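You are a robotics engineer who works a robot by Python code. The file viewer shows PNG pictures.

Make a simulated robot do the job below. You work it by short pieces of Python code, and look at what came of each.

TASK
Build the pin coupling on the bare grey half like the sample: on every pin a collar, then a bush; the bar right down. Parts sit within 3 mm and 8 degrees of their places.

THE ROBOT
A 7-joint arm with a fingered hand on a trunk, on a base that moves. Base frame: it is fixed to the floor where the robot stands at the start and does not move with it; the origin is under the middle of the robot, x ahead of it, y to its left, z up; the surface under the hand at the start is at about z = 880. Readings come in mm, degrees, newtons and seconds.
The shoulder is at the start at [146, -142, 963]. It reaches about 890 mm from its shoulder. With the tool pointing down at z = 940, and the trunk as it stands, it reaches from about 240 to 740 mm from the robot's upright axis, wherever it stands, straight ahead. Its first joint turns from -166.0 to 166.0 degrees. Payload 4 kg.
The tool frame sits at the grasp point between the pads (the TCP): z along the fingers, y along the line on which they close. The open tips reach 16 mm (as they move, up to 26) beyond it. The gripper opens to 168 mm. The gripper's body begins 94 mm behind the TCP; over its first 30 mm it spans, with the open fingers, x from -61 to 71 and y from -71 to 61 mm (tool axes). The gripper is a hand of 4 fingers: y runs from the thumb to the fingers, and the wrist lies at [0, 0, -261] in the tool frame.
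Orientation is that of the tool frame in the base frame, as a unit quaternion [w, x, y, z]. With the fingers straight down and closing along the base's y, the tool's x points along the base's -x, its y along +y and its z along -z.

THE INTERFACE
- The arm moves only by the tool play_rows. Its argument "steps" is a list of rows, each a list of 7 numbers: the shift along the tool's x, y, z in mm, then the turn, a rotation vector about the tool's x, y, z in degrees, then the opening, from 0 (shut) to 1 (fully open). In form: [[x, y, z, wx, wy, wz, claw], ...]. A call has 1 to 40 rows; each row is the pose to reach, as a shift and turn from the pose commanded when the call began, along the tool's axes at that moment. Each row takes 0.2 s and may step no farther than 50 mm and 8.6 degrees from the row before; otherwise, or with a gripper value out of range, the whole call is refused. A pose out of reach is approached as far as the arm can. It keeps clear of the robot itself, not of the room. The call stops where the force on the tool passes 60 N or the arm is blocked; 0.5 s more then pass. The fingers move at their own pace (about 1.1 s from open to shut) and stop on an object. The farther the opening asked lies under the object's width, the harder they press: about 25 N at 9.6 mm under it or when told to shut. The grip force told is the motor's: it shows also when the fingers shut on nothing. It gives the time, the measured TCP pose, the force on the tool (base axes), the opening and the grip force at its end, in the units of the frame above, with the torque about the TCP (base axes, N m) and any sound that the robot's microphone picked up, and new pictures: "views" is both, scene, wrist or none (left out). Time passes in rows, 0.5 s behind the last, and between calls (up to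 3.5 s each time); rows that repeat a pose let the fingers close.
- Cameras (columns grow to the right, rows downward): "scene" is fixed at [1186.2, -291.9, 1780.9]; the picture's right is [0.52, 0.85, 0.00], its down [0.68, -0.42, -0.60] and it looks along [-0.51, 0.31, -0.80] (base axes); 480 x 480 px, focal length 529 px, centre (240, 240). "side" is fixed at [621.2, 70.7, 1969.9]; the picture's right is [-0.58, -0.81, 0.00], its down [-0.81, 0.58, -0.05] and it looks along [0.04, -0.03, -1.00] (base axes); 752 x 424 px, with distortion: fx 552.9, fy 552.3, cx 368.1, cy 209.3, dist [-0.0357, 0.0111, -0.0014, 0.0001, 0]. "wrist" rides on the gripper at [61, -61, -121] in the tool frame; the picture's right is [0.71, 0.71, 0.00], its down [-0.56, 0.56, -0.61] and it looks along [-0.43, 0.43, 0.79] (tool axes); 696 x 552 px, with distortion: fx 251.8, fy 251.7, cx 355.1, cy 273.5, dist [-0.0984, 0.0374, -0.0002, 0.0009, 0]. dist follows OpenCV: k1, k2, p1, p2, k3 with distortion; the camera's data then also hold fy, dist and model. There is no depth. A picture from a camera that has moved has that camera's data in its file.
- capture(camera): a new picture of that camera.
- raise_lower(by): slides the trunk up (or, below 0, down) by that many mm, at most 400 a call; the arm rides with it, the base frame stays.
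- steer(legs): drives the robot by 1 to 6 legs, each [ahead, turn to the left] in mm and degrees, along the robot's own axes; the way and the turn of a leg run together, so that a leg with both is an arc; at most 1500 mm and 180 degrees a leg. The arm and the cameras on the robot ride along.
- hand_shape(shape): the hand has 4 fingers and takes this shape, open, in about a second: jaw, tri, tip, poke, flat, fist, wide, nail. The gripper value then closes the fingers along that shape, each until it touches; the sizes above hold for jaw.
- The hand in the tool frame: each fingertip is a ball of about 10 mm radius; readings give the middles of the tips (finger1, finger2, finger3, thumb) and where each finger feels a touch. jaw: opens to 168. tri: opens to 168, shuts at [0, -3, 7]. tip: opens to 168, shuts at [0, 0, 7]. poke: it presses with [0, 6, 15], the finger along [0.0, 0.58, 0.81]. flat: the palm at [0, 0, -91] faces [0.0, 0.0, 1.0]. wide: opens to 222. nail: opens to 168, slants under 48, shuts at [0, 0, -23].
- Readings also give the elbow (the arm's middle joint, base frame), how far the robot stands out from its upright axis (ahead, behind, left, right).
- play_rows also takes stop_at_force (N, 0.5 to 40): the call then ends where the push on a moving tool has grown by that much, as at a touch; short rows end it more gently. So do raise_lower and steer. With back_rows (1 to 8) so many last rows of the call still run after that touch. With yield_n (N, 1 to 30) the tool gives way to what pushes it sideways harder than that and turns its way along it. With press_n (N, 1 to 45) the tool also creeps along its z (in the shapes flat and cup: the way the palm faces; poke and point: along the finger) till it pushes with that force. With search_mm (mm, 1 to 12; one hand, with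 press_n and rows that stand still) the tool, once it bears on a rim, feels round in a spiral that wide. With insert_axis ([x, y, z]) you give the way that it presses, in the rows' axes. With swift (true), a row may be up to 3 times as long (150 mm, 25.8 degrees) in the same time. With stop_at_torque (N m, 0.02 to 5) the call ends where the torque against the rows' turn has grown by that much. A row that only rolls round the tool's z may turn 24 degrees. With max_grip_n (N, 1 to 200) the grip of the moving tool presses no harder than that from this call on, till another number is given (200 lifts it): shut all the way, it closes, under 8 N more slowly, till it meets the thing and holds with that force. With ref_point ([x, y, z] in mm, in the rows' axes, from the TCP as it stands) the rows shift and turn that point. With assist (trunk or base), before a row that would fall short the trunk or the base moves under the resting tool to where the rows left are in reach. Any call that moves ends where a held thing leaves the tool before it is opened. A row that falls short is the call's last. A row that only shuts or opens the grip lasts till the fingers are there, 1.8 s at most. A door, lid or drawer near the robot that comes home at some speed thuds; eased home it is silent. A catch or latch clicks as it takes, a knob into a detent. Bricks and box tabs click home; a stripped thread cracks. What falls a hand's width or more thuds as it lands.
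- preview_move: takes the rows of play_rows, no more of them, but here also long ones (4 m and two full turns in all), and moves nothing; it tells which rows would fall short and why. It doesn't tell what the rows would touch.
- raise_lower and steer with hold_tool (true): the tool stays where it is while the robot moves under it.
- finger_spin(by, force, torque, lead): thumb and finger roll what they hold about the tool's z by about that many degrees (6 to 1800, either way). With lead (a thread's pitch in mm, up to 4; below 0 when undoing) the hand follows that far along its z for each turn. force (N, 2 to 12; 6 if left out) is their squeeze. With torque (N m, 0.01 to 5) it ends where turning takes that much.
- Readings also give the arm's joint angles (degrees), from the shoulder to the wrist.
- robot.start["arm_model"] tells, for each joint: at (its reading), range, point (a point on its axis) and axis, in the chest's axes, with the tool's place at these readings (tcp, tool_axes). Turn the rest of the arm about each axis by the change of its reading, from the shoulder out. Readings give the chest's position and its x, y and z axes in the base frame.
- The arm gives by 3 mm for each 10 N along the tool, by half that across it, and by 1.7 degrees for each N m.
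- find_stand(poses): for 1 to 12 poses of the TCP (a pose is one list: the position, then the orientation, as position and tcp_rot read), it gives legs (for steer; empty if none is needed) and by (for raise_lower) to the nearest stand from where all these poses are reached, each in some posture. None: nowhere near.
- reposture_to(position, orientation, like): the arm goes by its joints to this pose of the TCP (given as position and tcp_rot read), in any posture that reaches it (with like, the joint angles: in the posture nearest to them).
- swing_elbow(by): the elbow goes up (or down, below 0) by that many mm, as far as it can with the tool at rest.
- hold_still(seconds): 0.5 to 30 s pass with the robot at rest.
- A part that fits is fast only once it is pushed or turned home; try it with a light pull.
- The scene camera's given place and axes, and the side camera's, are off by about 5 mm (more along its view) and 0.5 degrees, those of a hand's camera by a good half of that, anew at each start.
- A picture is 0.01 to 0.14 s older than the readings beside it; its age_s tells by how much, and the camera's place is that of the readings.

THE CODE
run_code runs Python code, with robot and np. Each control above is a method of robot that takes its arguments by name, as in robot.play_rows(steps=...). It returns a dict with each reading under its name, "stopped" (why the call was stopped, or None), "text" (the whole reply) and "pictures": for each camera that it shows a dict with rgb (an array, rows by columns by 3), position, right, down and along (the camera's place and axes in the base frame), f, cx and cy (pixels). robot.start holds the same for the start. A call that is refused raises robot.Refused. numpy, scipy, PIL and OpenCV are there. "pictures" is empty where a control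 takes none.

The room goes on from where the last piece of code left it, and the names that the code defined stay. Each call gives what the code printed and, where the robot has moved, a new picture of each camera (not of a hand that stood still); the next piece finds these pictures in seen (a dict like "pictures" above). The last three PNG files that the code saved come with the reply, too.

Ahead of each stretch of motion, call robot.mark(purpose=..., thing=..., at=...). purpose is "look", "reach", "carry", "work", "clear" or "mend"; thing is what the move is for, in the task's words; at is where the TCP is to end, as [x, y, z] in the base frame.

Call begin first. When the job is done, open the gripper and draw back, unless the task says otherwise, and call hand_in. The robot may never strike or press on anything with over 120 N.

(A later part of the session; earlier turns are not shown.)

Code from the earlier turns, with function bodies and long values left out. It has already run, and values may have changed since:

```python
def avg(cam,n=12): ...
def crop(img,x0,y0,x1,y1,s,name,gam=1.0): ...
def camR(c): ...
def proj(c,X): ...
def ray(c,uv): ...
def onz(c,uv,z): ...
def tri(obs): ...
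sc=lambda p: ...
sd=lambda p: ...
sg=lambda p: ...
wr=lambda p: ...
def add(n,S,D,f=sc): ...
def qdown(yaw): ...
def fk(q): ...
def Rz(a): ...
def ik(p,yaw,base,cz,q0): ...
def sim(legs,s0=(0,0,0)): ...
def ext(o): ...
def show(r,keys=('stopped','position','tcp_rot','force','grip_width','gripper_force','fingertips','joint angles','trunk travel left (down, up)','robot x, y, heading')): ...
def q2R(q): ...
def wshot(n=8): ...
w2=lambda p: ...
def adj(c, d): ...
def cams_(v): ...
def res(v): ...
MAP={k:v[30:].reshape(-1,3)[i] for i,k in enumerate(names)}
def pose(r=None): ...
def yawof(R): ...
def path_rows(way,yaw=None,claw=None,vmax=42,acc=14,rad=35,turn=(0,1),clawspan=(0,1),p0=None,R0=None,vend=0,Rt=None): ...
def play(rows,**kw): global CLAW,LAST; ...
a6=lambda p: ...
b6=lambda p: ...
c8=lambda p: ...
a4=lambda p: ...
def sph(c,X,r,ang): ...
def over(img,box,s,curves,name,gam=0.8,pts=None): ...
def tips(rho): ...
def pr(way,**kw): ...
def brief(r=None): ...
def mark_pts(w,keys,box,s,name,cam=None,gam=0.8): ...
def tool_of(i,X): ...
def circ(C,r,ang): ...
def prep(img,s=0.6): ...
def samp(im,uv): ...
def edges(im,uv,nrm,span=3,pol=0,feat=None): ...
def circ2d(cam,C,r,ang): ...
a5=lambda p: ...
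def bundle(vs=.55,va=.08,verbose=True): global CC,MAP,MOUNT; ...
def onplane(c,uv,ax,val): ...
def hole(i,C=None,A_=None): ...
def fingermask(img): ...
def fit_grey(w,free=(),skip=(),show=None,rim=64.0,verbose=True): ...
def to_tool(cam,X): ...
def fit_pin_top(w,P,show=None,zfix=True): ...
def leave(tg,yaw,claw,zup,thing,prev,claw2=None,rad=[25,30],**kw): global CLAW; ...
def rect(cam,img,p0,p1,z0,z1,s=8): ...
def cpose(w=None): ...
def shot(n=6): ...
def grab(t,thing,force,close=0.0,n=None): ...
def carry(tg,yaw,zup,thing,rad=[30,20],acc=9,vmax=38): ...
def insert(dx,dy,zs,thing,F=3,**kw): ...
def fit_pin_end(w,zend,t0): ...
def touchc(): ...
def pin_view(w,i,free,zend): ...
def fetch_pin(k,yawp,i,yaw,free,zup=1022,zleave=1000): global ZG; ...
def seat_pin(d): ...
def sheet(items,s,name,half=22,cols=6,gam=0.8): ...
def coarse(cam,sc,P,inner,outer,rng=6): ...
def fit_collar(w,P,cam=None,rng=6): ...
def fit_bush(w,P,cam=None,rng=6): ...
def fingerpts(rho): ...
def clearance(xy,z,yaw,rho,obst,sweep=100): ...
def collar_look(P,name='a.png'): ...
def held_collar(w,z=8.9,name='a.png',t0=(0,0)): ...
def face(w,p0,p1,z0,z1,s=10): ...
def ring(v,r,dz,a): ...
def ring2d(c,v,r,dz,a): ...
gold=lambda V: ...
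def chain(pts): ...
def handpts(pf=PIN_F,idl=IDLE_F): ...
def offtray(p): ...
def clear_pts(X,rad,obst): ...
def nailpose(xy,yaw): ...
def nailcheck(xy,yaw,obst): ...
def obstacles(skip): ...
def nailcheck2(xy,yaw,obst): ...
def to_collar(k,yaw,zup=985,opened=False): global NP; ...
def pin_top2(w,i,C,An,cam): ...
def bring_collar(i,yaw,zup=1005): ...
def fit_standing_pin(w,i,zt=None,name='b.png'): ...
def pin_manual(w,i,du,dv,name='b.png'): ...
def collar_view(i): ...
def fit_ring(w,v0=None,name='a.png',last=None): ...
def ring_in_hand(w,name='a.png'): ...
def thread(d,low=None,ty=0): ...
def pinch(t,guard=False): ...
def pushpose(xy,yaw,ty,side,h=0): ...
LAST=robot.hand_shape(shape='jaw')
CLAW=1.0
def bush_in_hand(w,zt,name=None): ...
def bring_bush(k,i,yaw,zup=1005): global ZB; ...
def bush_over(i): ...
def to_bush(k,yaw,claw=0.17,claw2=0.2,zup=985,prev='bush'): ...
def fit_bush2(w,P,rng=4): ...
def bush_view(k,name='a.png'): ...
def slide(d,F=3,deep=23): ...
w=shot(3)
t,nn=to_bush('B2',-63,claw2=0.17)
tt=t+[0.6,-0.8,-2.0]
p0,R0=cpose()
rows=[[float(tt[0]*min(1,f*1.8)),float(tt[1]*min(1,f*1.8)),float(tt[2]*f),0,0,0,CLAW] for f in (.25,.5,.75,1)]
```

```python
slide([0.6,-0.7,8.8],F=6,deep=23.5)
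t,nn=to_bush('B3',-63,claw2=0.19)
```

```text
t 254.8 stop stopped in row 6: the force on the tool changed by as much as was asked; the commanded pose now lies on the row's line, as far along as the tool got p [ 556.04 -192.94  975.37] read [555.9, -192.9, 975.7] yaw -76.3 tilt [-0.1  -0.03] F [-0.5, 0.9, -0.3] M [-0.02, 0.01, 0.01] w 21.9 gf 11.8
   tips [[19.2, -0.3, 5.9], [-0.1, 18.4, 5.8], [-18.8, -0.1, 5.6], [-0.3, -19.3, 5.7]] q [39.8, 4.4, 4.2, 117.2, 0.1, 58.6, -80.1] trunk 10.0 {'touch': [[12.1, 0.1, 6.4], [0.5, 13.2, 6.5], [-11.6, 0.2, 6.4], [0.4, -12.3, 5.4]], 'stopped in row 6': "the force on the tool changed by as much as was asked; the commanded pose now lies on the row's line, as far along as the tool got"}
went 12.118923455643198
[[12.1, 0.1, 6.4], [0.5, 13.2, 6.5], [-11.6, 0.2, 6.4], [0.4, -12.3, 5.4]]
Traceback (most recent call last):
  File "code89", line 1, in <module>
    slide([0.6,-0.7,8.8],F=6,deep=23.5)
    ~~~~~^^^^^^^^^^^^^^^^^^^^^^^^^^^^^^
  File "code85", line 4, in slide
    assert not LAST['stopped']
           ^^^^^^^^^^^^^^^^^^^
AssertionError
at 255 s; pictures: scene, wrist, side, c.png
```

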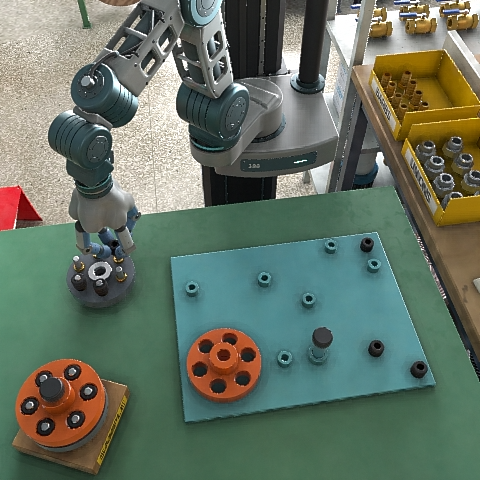

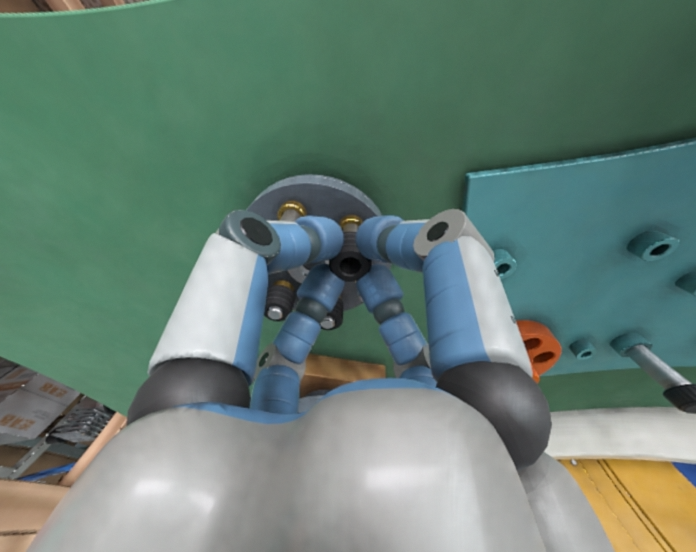

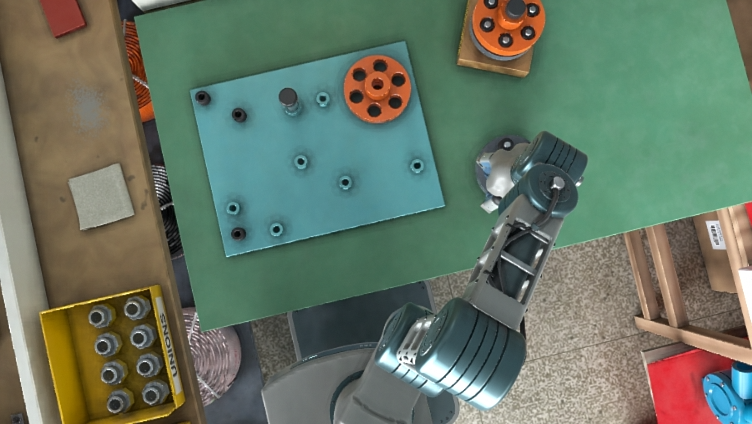

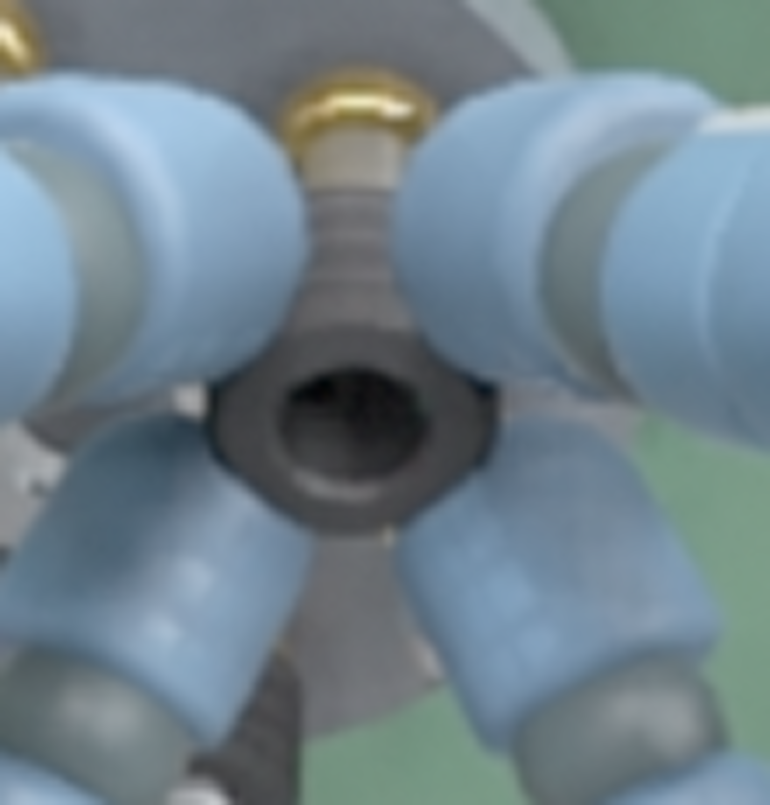

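```python
d=bush_over(1)
insert(0.1,-0.1,[2,5,10,15,19,21],'bush',F=8)
print(LAST.get('touch')); w=shot(3); crop(w['rgb'],300,205,410,320,7,'c.png',0.6)
assert not LAST['stopped']
t,nn=to_bush('B3',-63,claw2=0.19)
```

```text
bush top in hand [-1.05  1.12  2.65] r 6.32 n 36 tips [ 0.2  -0.45]
pin top [-0.25  0.69 21.09] shift [ 0.8  -0.43 -3.96]
t 256.6 stop None p [ 555.64 -192.81  955.6 ] read [555.2, -193.1, 955.8] yaw -76.3 tilt [-0.02  0.04] F [0.9, -0.1, 0.5] M [0.0, 0.0, 0.01] w 21.9 gf 12.1
   tips [[19.2, -0.3, 5.9], [-0.1, 18.4, 5.8], [-18.8, -0.1, 5.6], [-0.3, -19.3, 5.7]] q [39.8, 4.5, 6.2, 119.3, 0.1, 54.5, -80.1] trunk 10.0 {'touch': [[12.0, -0.3, 5.7], [0.5, 13.0, 6.2], [-11.7, -0.9, 5.6], [0.1, -12.5, 6.0]]}
went 19.77247328857402
[[12.0, -0.3, 5.7], [0.5, 13.0, 6.2], [-11.7, -0.9, 5.6], [0.1, -12.5, 6.0]]
t 257.7 stop None p [ 555.42 -192.82  955.69] read [555.0, -193.1, 955.9] yaw -76.3 tilt [-0.06  0.  ] F [-0.9, 0.0, 0.2] M [0.0, 0.01, 0.03] w 28.4 gf 0.0
   tips [[22.1, -0.8, 6.8], [-0.7, 22.4, 7.1], [-23.0, -0.2, 5.7], [-0.1, -22.9, 6.0]] q [39.8, 4.5, 6.2, 119.3, 0.1, 54.5, -80.1] trunk 10.0 {'mean force': [0.13, 0.33, 0.22]}
t 261.7 stop None p [770.01 262.51 931.32] read [770.6, 262.7, 931.7] yaw -63.3 tilt [-0.07  0.  ] F [-0.5, 0.9, 0.4] M [0.01, 0.01, -0.01] w 32.7 gf 0.1
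   tips [[24.1, -0.5, 6.3], [0.1, 25.3, 6.8], [-26.1, 0.4, 6.4], [-0.3, -24.4, 6.3]] q [-20.3, -6.9, -3.5, 136.2, 0.1, 47.3, -21.7] trunk 10.0 {}
bush in tool [ 0.98 -1.   18.99] map err [0.52 0.36 0.  ] 35
at 262 s; pictures: scene, wrist, side, b.png, c.png, a.png
```

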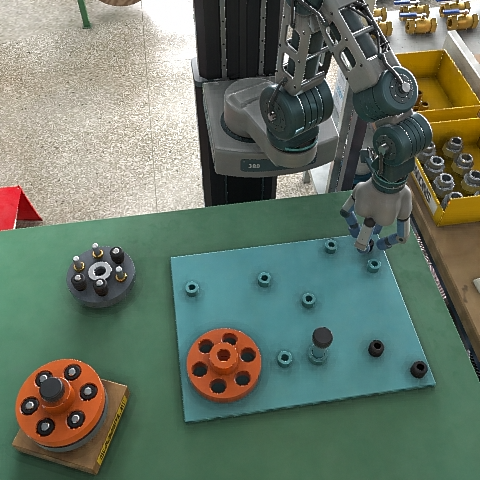

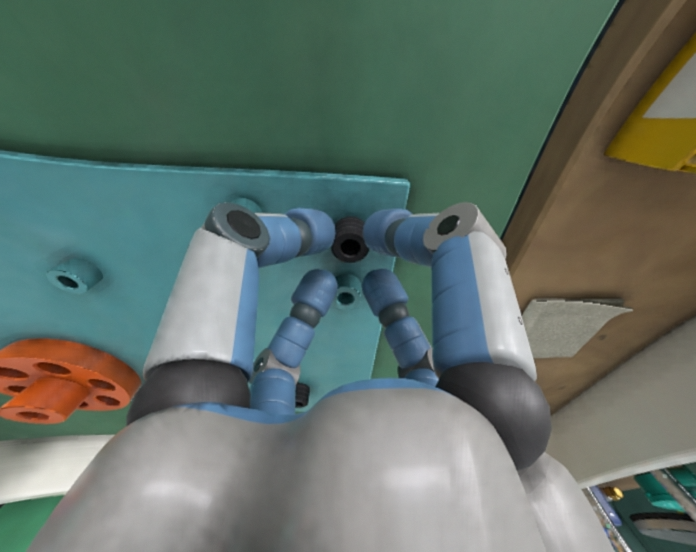

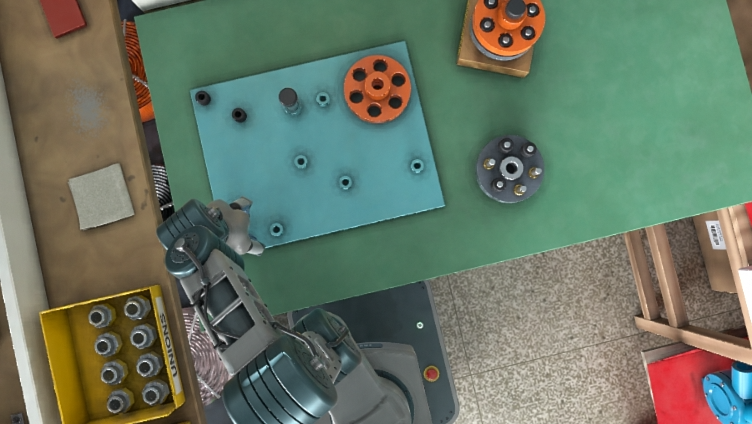

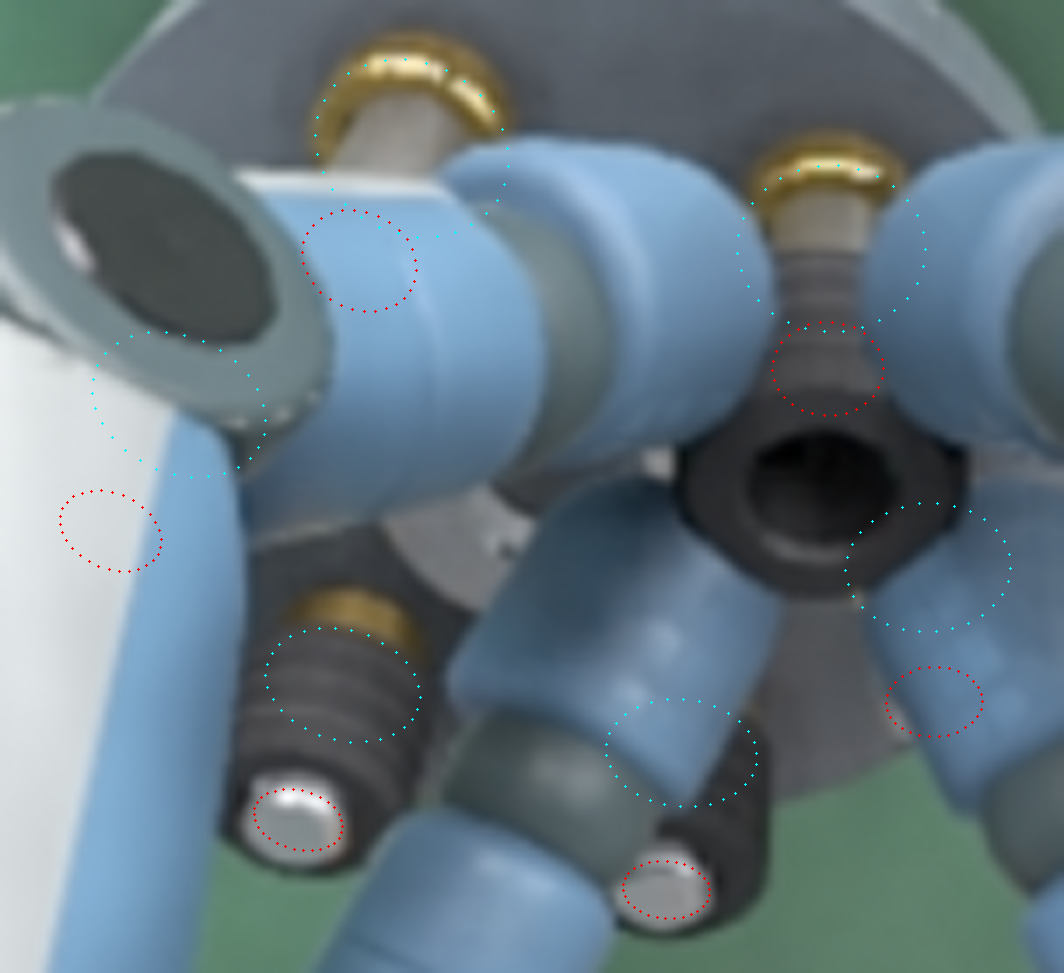

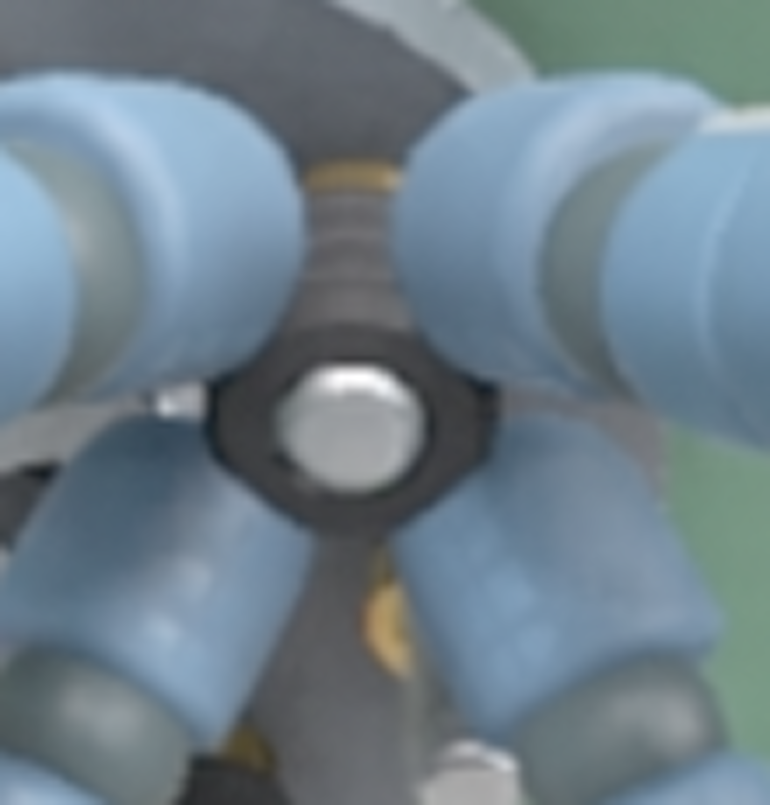

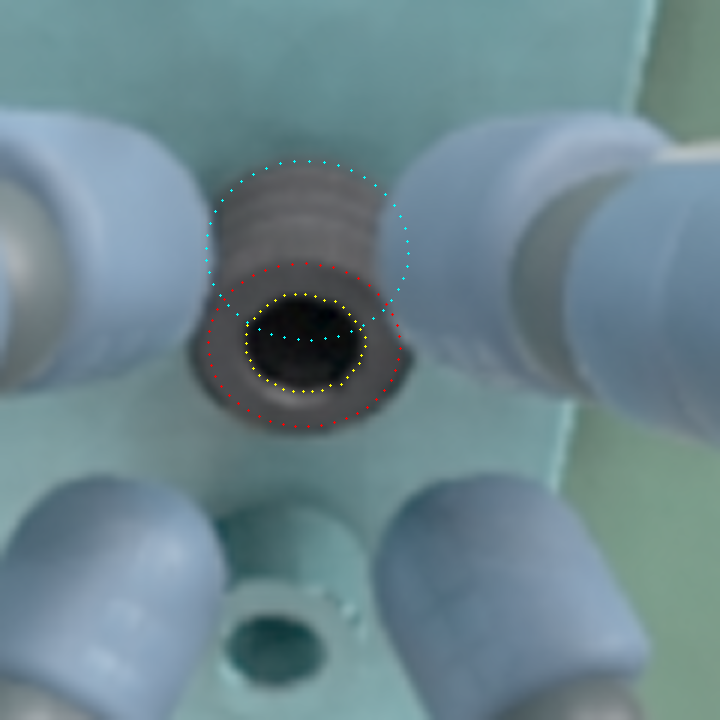

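```python
grab(t+[0.5,-0.8,-1.5],'bush',12); assert all(LAST['touch'])
d=bring_bush('B3',2,-46.6)
```

```text
t 263.9 stop None p [767.7  263.03 914.51] read [767.6, 262.8, 915.0] yaw -63.3 tilt [ 0.07 -0.07] F [-0.3, 0.0, 0.3] M [0.0, 0.04, 0.04] w 21.6 gf 8.9
   tips [[19.5, 0.2, 5.5], [0.9, 20.1, 5.8], [-19.6, 0.3, 5.8], [0.2, -19.4, 6.7]] q [-20.3, -7.0, -1.4, 138.1, 0.1, 43.3, -21.5] trunk 10.0 {'touch': [[11.7, -0.2, 6.0], [-0.1, 13.0, 5.5], [-13.0, 0.6, 6.1], [-0.4, -11.2, 5.8]]}
bush top in hand [-1.    0.92  2.18] r 6.39 n 27 tips [-0.05  0.35]
t 268.4 stop None p [ 598.07 -206.61  987.53] read [597.8, -206.8, 987.4] yaw -46.8 tilt [-0.04 -0.13] F [-0.3, 0.3, -0.3] M [-0.02, 0.0, -0.02] w 21.7 gf 11.9
   tips [[19.5, 0.2, 5.5], [0.9, 20.1, 5.8], [-19.1, 0.2, 5.8], [0.1, -17.9, 6.3]] q [40.7, -2.3, 9.3, 107.9, 0.2, 62.6, -103.8] trunk 10.0 {'touch': [[12.8, 0.3, 6.0], [-0.1, 13.5, 5.7], [-12.8, 0.1, 5.5], [0.0, -12.1, 6.7]]}
bush top in hand [-0.97  0.92  2.18] r 6.23 n 33 tips [0.2 1.1]
grey [ 566.51 -235.71  922.31  163.41    6.3 ] d [-0.43  0.11 -0.67] n [108] med 0.17030676937154035
pin top [ 0.59  1.14 33.92] shift [1.57 0.22 9.33]
at 268 s; pictures: scene, wrist, side, a.png, b.png
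```

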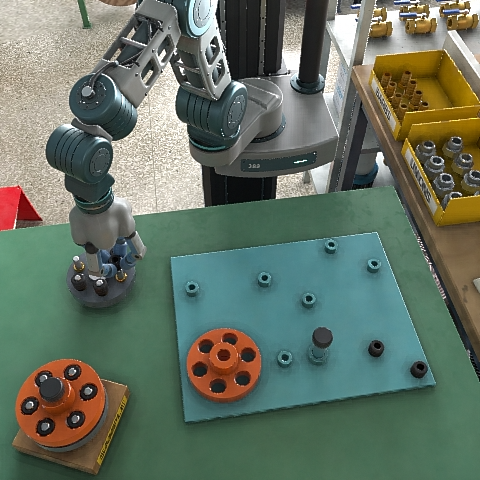

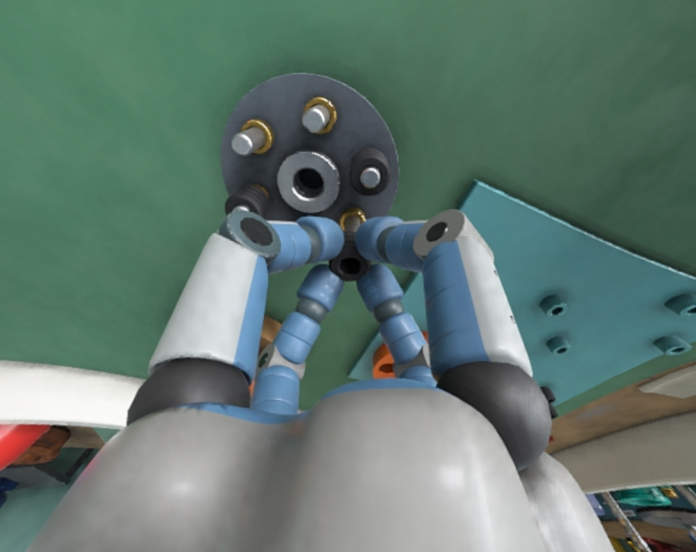

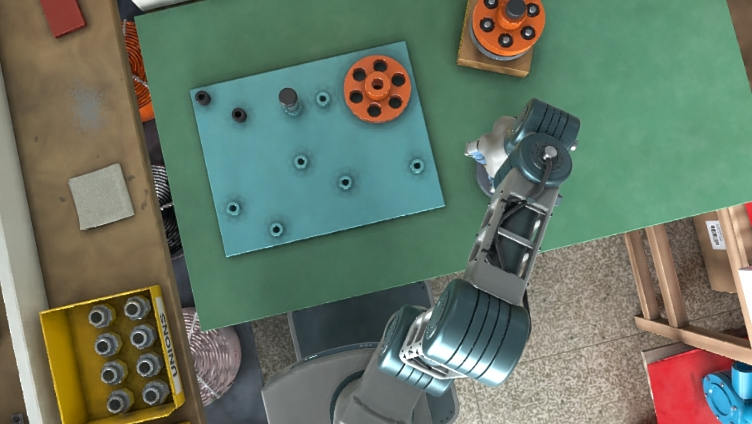

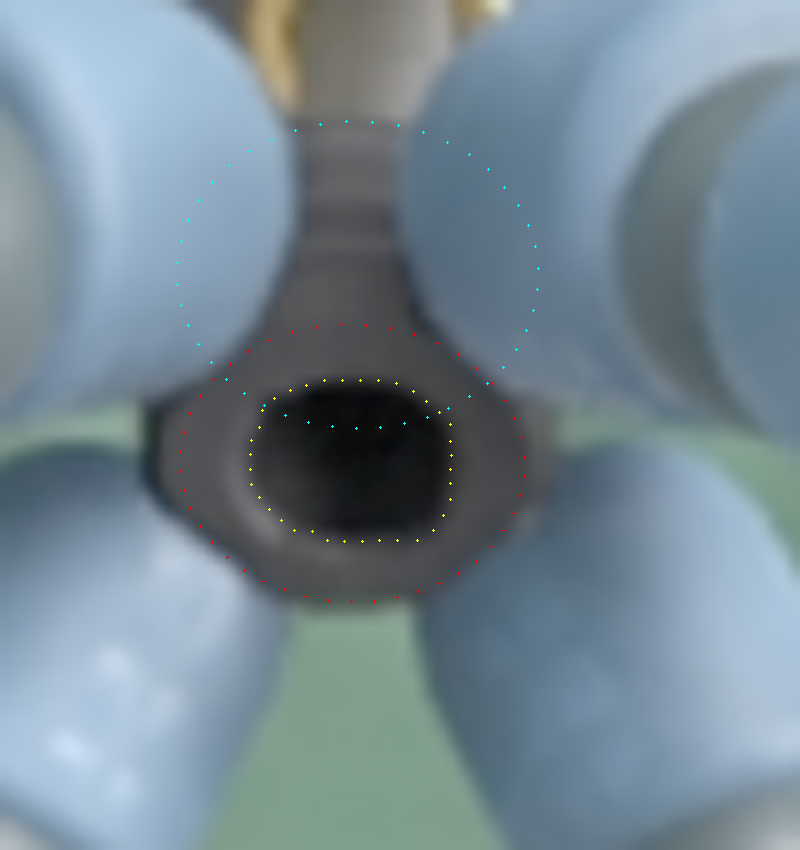

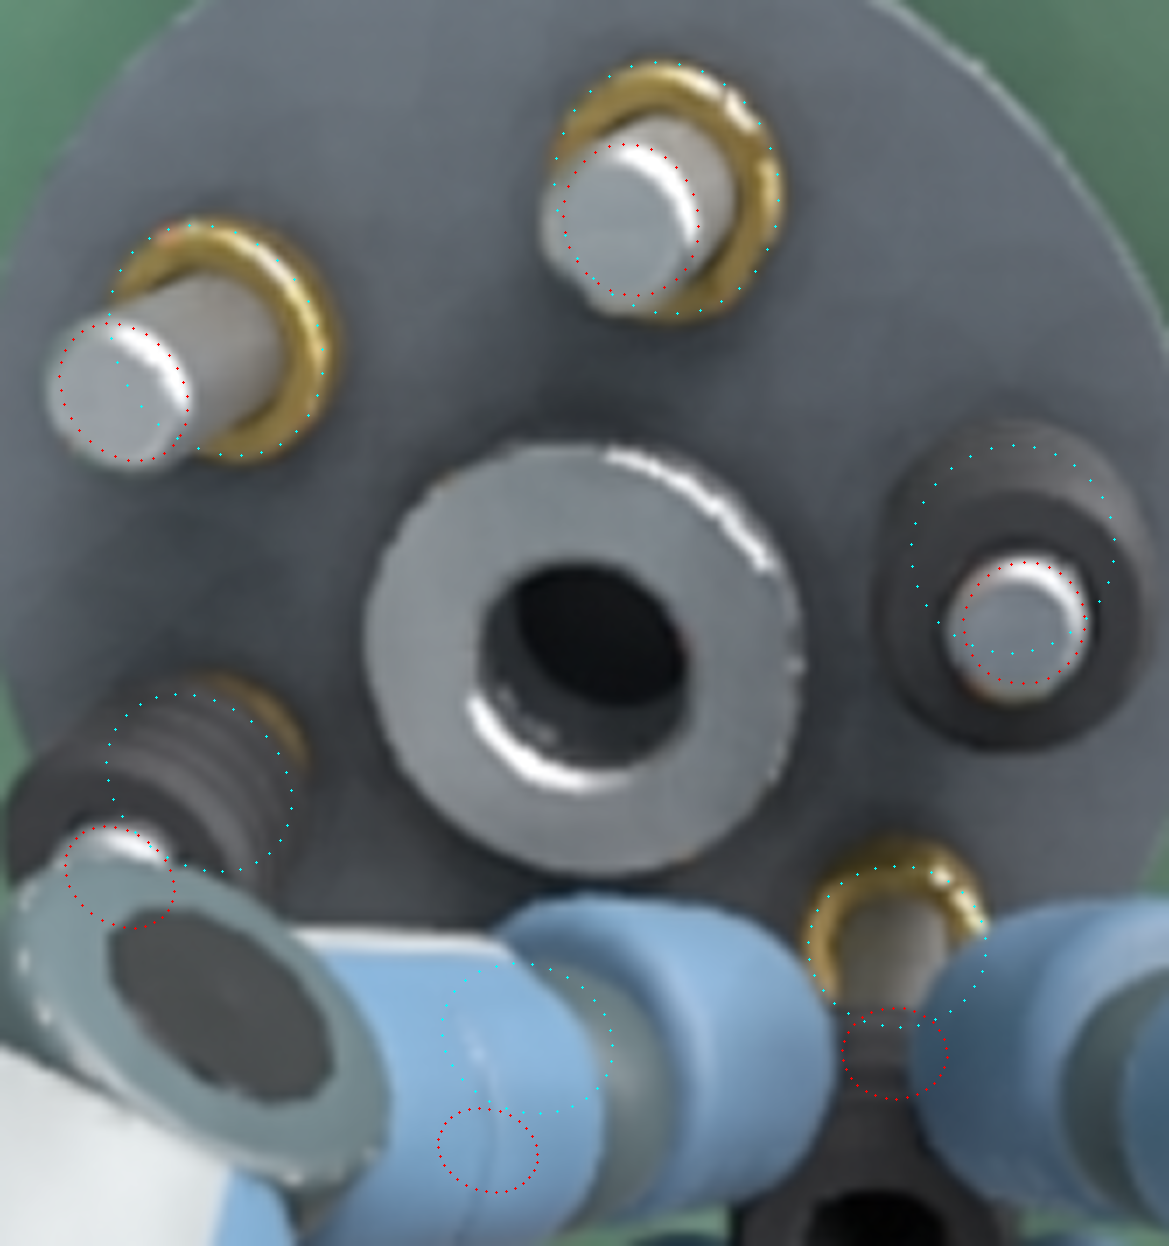

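```python
slide([1.3,0.3,9.6],F=10,deep=23.3)
t,nn=to_bush('B4',-46.6,claw2=0.2,zup=1005)
```

```text
t 270.4 stop None p [ 598.01 -205.05  954.57] read [598.0, -205.1, 954.8] yaw -46.8 tilt [-0.04 -0.14] F [0.2, -0.5, 0.3] M [0.01, -0.03, 0.02] w 21.9 gf 12.3
   tips [[19.5, 0.2, 5.5], [0.9, 20.1, 5.8], [-19.1, 0.2, 5.8], [0.1, -17.9, 6.3]] q [40.7, -2.4, 11.9, 111.8, 0.1, 56.1, -103.7] trunk 10.0 {'touch': [[11.8, 0.0, 5.5], [-0.4, 12.9, 6.3], [-13.0, -0.9, 6.0], [0.6, -12.5, 6.4]]}
went 32.95908580362425
[[11.8, 0.0, 5.5], [-0.4, 12.9, 6.3], [-13.0, -0.9, 6.0], [0.6, -12.5, 6.4]]
t 271.6 stop None p [ 597.75 -204.99  954.72] read [597.8, -205.1, 955.0] yaw -46.8 tilt [-0.05 -0.16] F [0.0, -0.4, 0.2] M [0.04, 0.03, 0.02] w 28.7 gf 0.0
   tips [[22.8, 0.0, 6.1], [-0.2, 22.6, 6.3], [-22.7, 0.0, 6.4], [0.1, -22.8, 6.0]] q [40.7, -2.4, 11.8, 111.9, 0.2, 56.1, -103.7] trunk 10.0 {'mean force': [0.06, 0.08, 0.18]}
t 275.7 stop None p [956.74 130.07 934.45] read [956.8, 130.8, 935.1] yaw -46.4 tilt [ 0.08 -0.03] F [0.3, -0.6, -0.2] M [-0.01, -0.01, -0.01] w 33.7 gf 0.1
   tips [[26.4, -0.9, 7.7], [-0.2, 26.6, 6.9], [-26.2, 0.1, 6.1], [-0.1, -25.8, 5.9]] q [-2.9, -11.5, 35.1, 81.0, -0.1, 63.7, -51.2] trunk 10.0 {}
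bush in tool [-1.87  0.72 22.1 ] map err [0.34 0.17 0.  ] 34
at 276 s; pictures: scene, wrist, side, c.png, a.png
```

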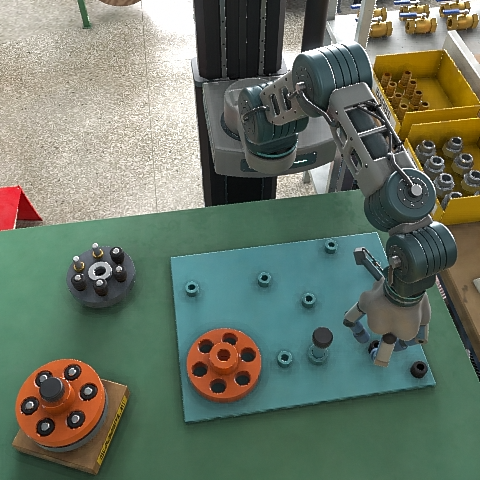

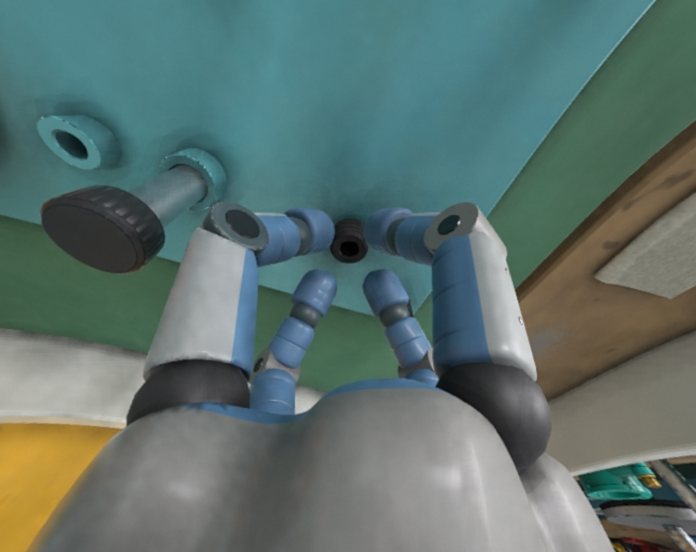

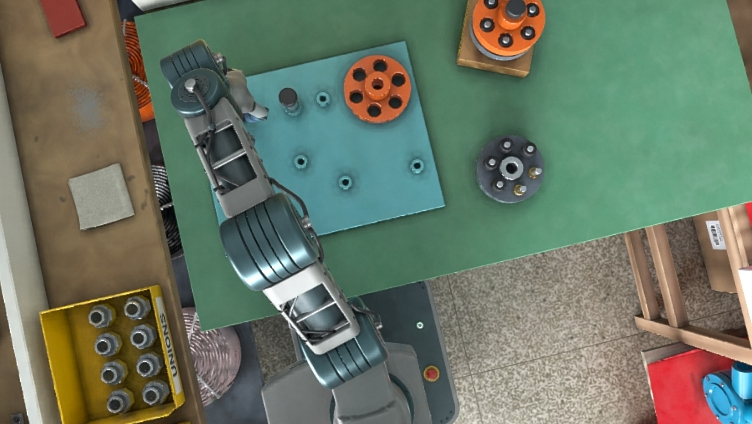

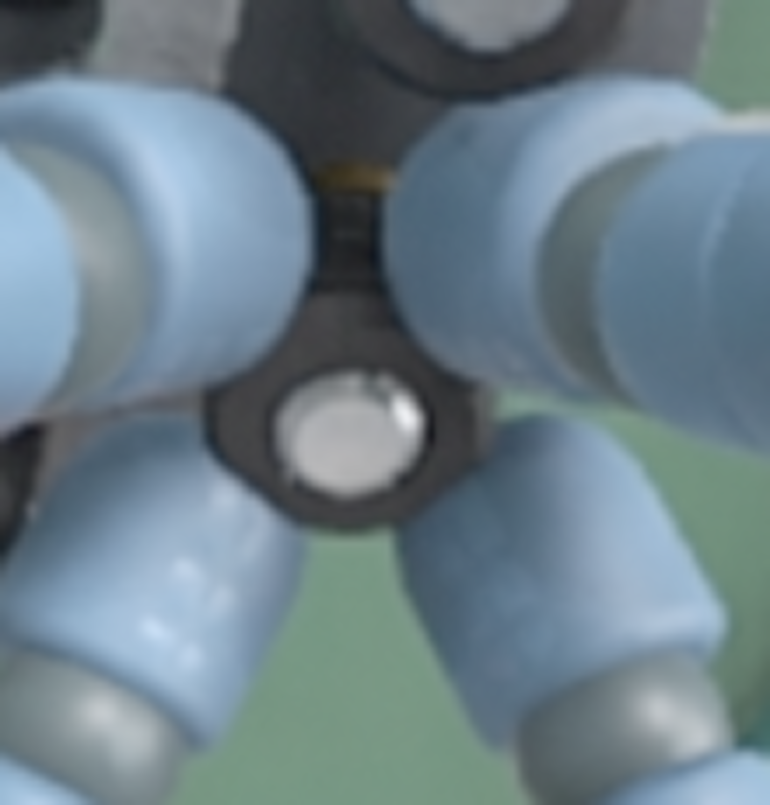

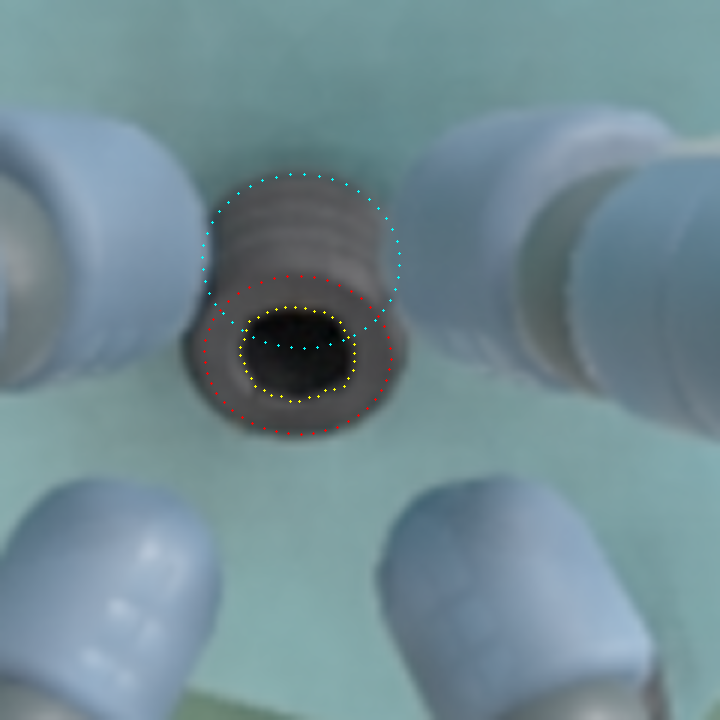

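```python
grab(t+[0.6,-0.8,-1.5],'bush',12); assert all(LAST['touch'])
d=bring_bush('B4',5,-46.6,zup=1015)
```

```text
t 277.8 stop None p [958.14 129.61 914.62] read [959.0, 128.8, 914.5] yaw -46.4 tilt [0.02 0.03] F [0.3, -0.2, -0.1] M [-0.02, -0.01, -0.01] w 21.6 gf 11.8
   tips [[18.9, -0.2, 5.5], [0.3, 19.3, 6.5], [-20.4, -0.2, 5.7], [-0.1, -18.5, 5.6]] q [-2.8, -11.6, 37.0, 82.1, -0.1, 60.7, -51.2] trunk 10.0 {'touch': [[11.2, 0.9, 6.3], [0.5, 12.7, 6.4], [-12.6, 0.3, 6.0], [0.2, -12.6, 5.8]]}
bush top in hand [-1.9   1.01  2.27] r 6.7 n 27 tips [-0.75  0.4 ]
t 282.7 stop None p [ 531.53 -264.42  987.74] read [531.0, -263.6, 987.9] yaw -46.4 tilt [0.13 0.12] F [-0.3, 0.8, -1.1] M [-0.01, -0.02, 0.0] w 20.8 gf 11.8
   tips [[17.9, 0.1, 6.7], [0.3, 19.3, 6.5], [-20.4, -0.2, 5.7], [-0.1, -18.5, 5.6]] q [49.0, -0.7, 14.9, 100.6, -0.5, 64.5, -113.6] trunk 10.0 {'touch': [[11.4, -0.9, 6.2], [0.4, 13.0, 5.5], [-12.8, 0.7, 5.5], [0.3, -11.8, 5.9]]}
bush top in hand [-1.62  0.66  2.27] r 6.25 n 31 tips [-1.25  0.4 ]
pin top [-3.56  1.26 33.47] shift [-1.94  0.59  8.8 ]
at 283 s; pictures: scene, wrist, side, a.png, b.png
```

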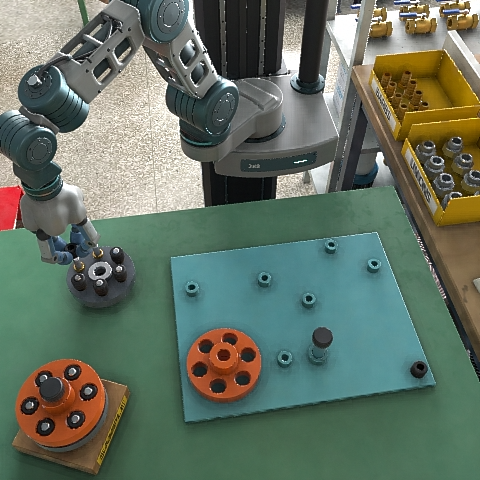

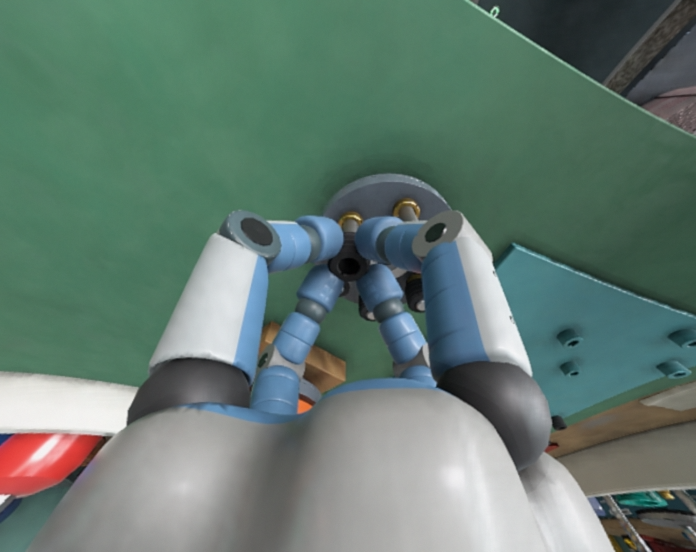

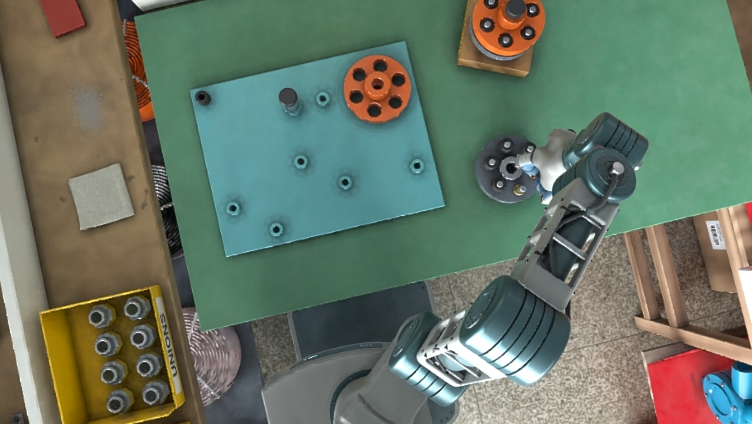

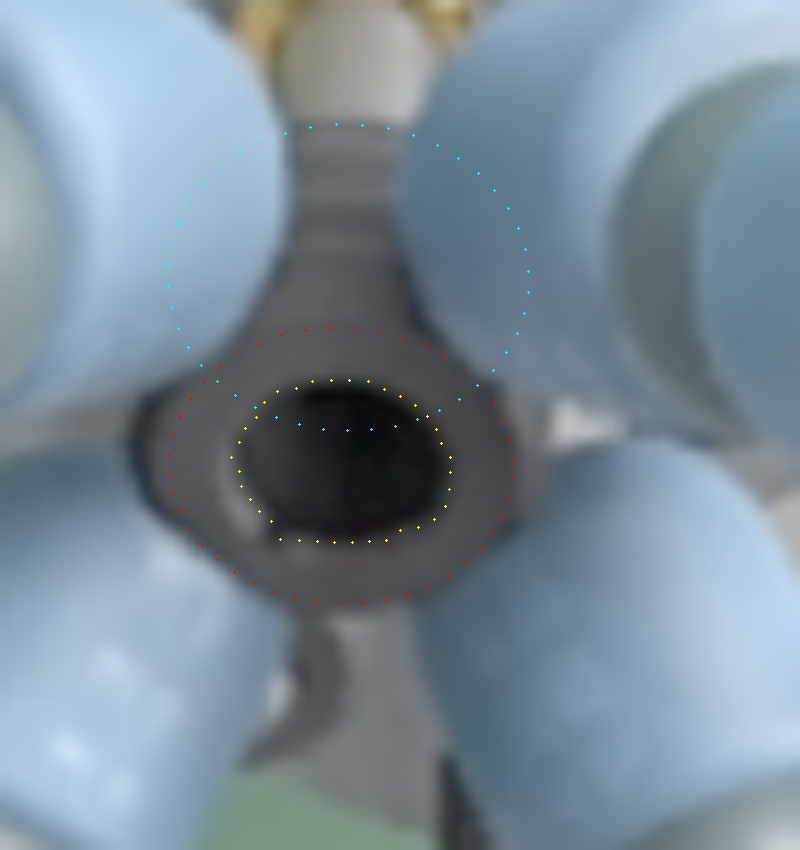

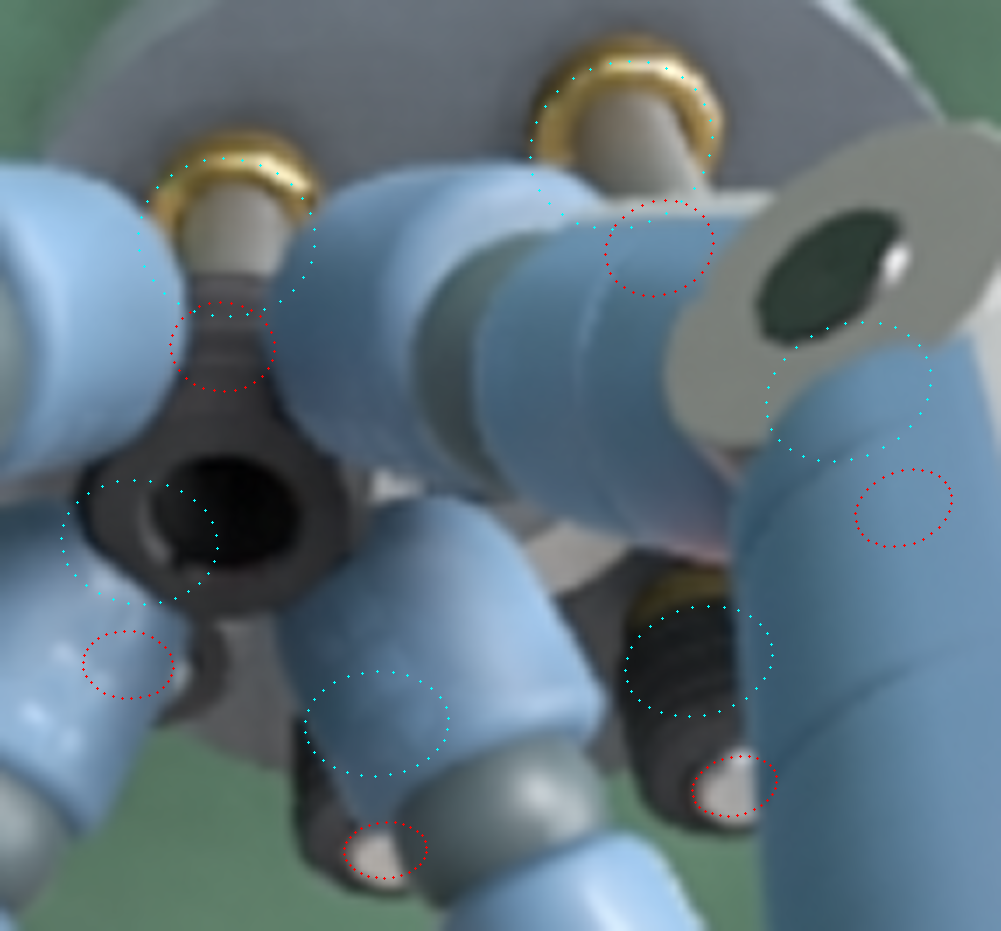

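```python
slide([-1.55,1.2,9.1],F=10,deep=23.3)
p0,R0=cpose(); robot.mark(purpose='clear',thing='bush',at=[float(p0[0]),float(p0[1]),1005.])
play([[0,0,0,0,0,0,0.17]]); brief()
B=MAP['B5']; u=(B-p0)[:2]; u/=np.linalg.norm(u); p0,R0=cpose()
rows=pr([[p0[0],p0[1],1005],[*(B[:2]-u*100),1005],[B[0],B[1],965],[B[0],B[1],934]],yaw=-30,claw=0.2,rad=[25,50,20],turn=(0.08,0.9),clawspan=(0.1,0.5),acc=11)
print(robot.preview_move(steps=rows)['text'][:400])
robot.mark(purpose='reach',thing='bush',at=[float(B[0]),float(B[1]),934.]); play(rows); brief()
t,nn=bush_view('B5')
```

```text
t 284.7 stop None p [ 533.82 -265.87  954.69] read [534.6, -265.9, 954.7] yaw -46.4 tilt [0.18 0.1 ] F [0.8, 0.0, 0.8] M [0.05, -0.01, 0.01] w 20.8 gf 12.4
   tips [[17.9, 0.1, 6.7], [0.3, 19.3, 6.5], [-20.4, -0.2, 5.7], [-0.1, -18.5, 5.6]] q [48.8, -0.8, 17.8, 103.6, -0.4, 58.6, -113.4] trunk 10.0 {'touch': [[12.1, 0.2, 6.3], [0.0, 12.7, 5.9], [-13.1, 0.0, 6.2], [-0.3, -11.3, 6.1]]}
went 33.0411338735488
[[12.1, 0.2, 6.3], [0.0, 12.7, 5.9], [-13.1, 0.0, 6.2], [-0.3, -11.3, 6.1]]
t 285.8 stop None p [ 533.78 -266.06  955.  ] read [534.5, -266.1, 955.0] yaw -46.5 tilt [0.12 0.04] F [-0.3, 0.0, 0.4] M [-0.03, -0.01, 0.0] w 27.4 gf 0.1
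   tips [[23.4, -0.3, 6.1], [-0.3, 23.1, 7.6], [-23.2, 0.2, 6.6], [0.7, -24.1, 7.5]] q [48.8, -0.8, 17.8, 103.6, -0.3, 58.6, -113.4] trunk 10.0 {'mean force': [0.06, 0.11, 0.01]}
every row is in reach
fingertips at the last pose, as now bent (base frame): [[1009.0, 178.0, 928.0], [1041.0, 186.0, 927.0], [1049.0, 155.0, 928.0], [1018.0, 146.0, 927.0]]
t 290.7 stop None p [1029.84  167.57  933.51] read [1029.8, 167.9, 933.6] yaw -30.3 tilt [0.06 0.06] F [1.1, 0.5, 0.0] M [0.03, -0.01, -0.01] w 31.9 gf 0.1
   tips [[25.7, -0.1, 6.4], [-0.3, 25.5, 8.2], [-26.2, 0.0, 7.2], [-0.5, -26.0, 7.5]] q [-7.8, -10.1, 53.4, 49.4, -0.3, 77.2, -63.6] trunk 10.0 {}
bush in tool [ 1.34  0.25 21.17] map err [1.36 0.89 0.  ] 33
at 291 s; pictures: scene, wrist, side, c.png, a.png
```

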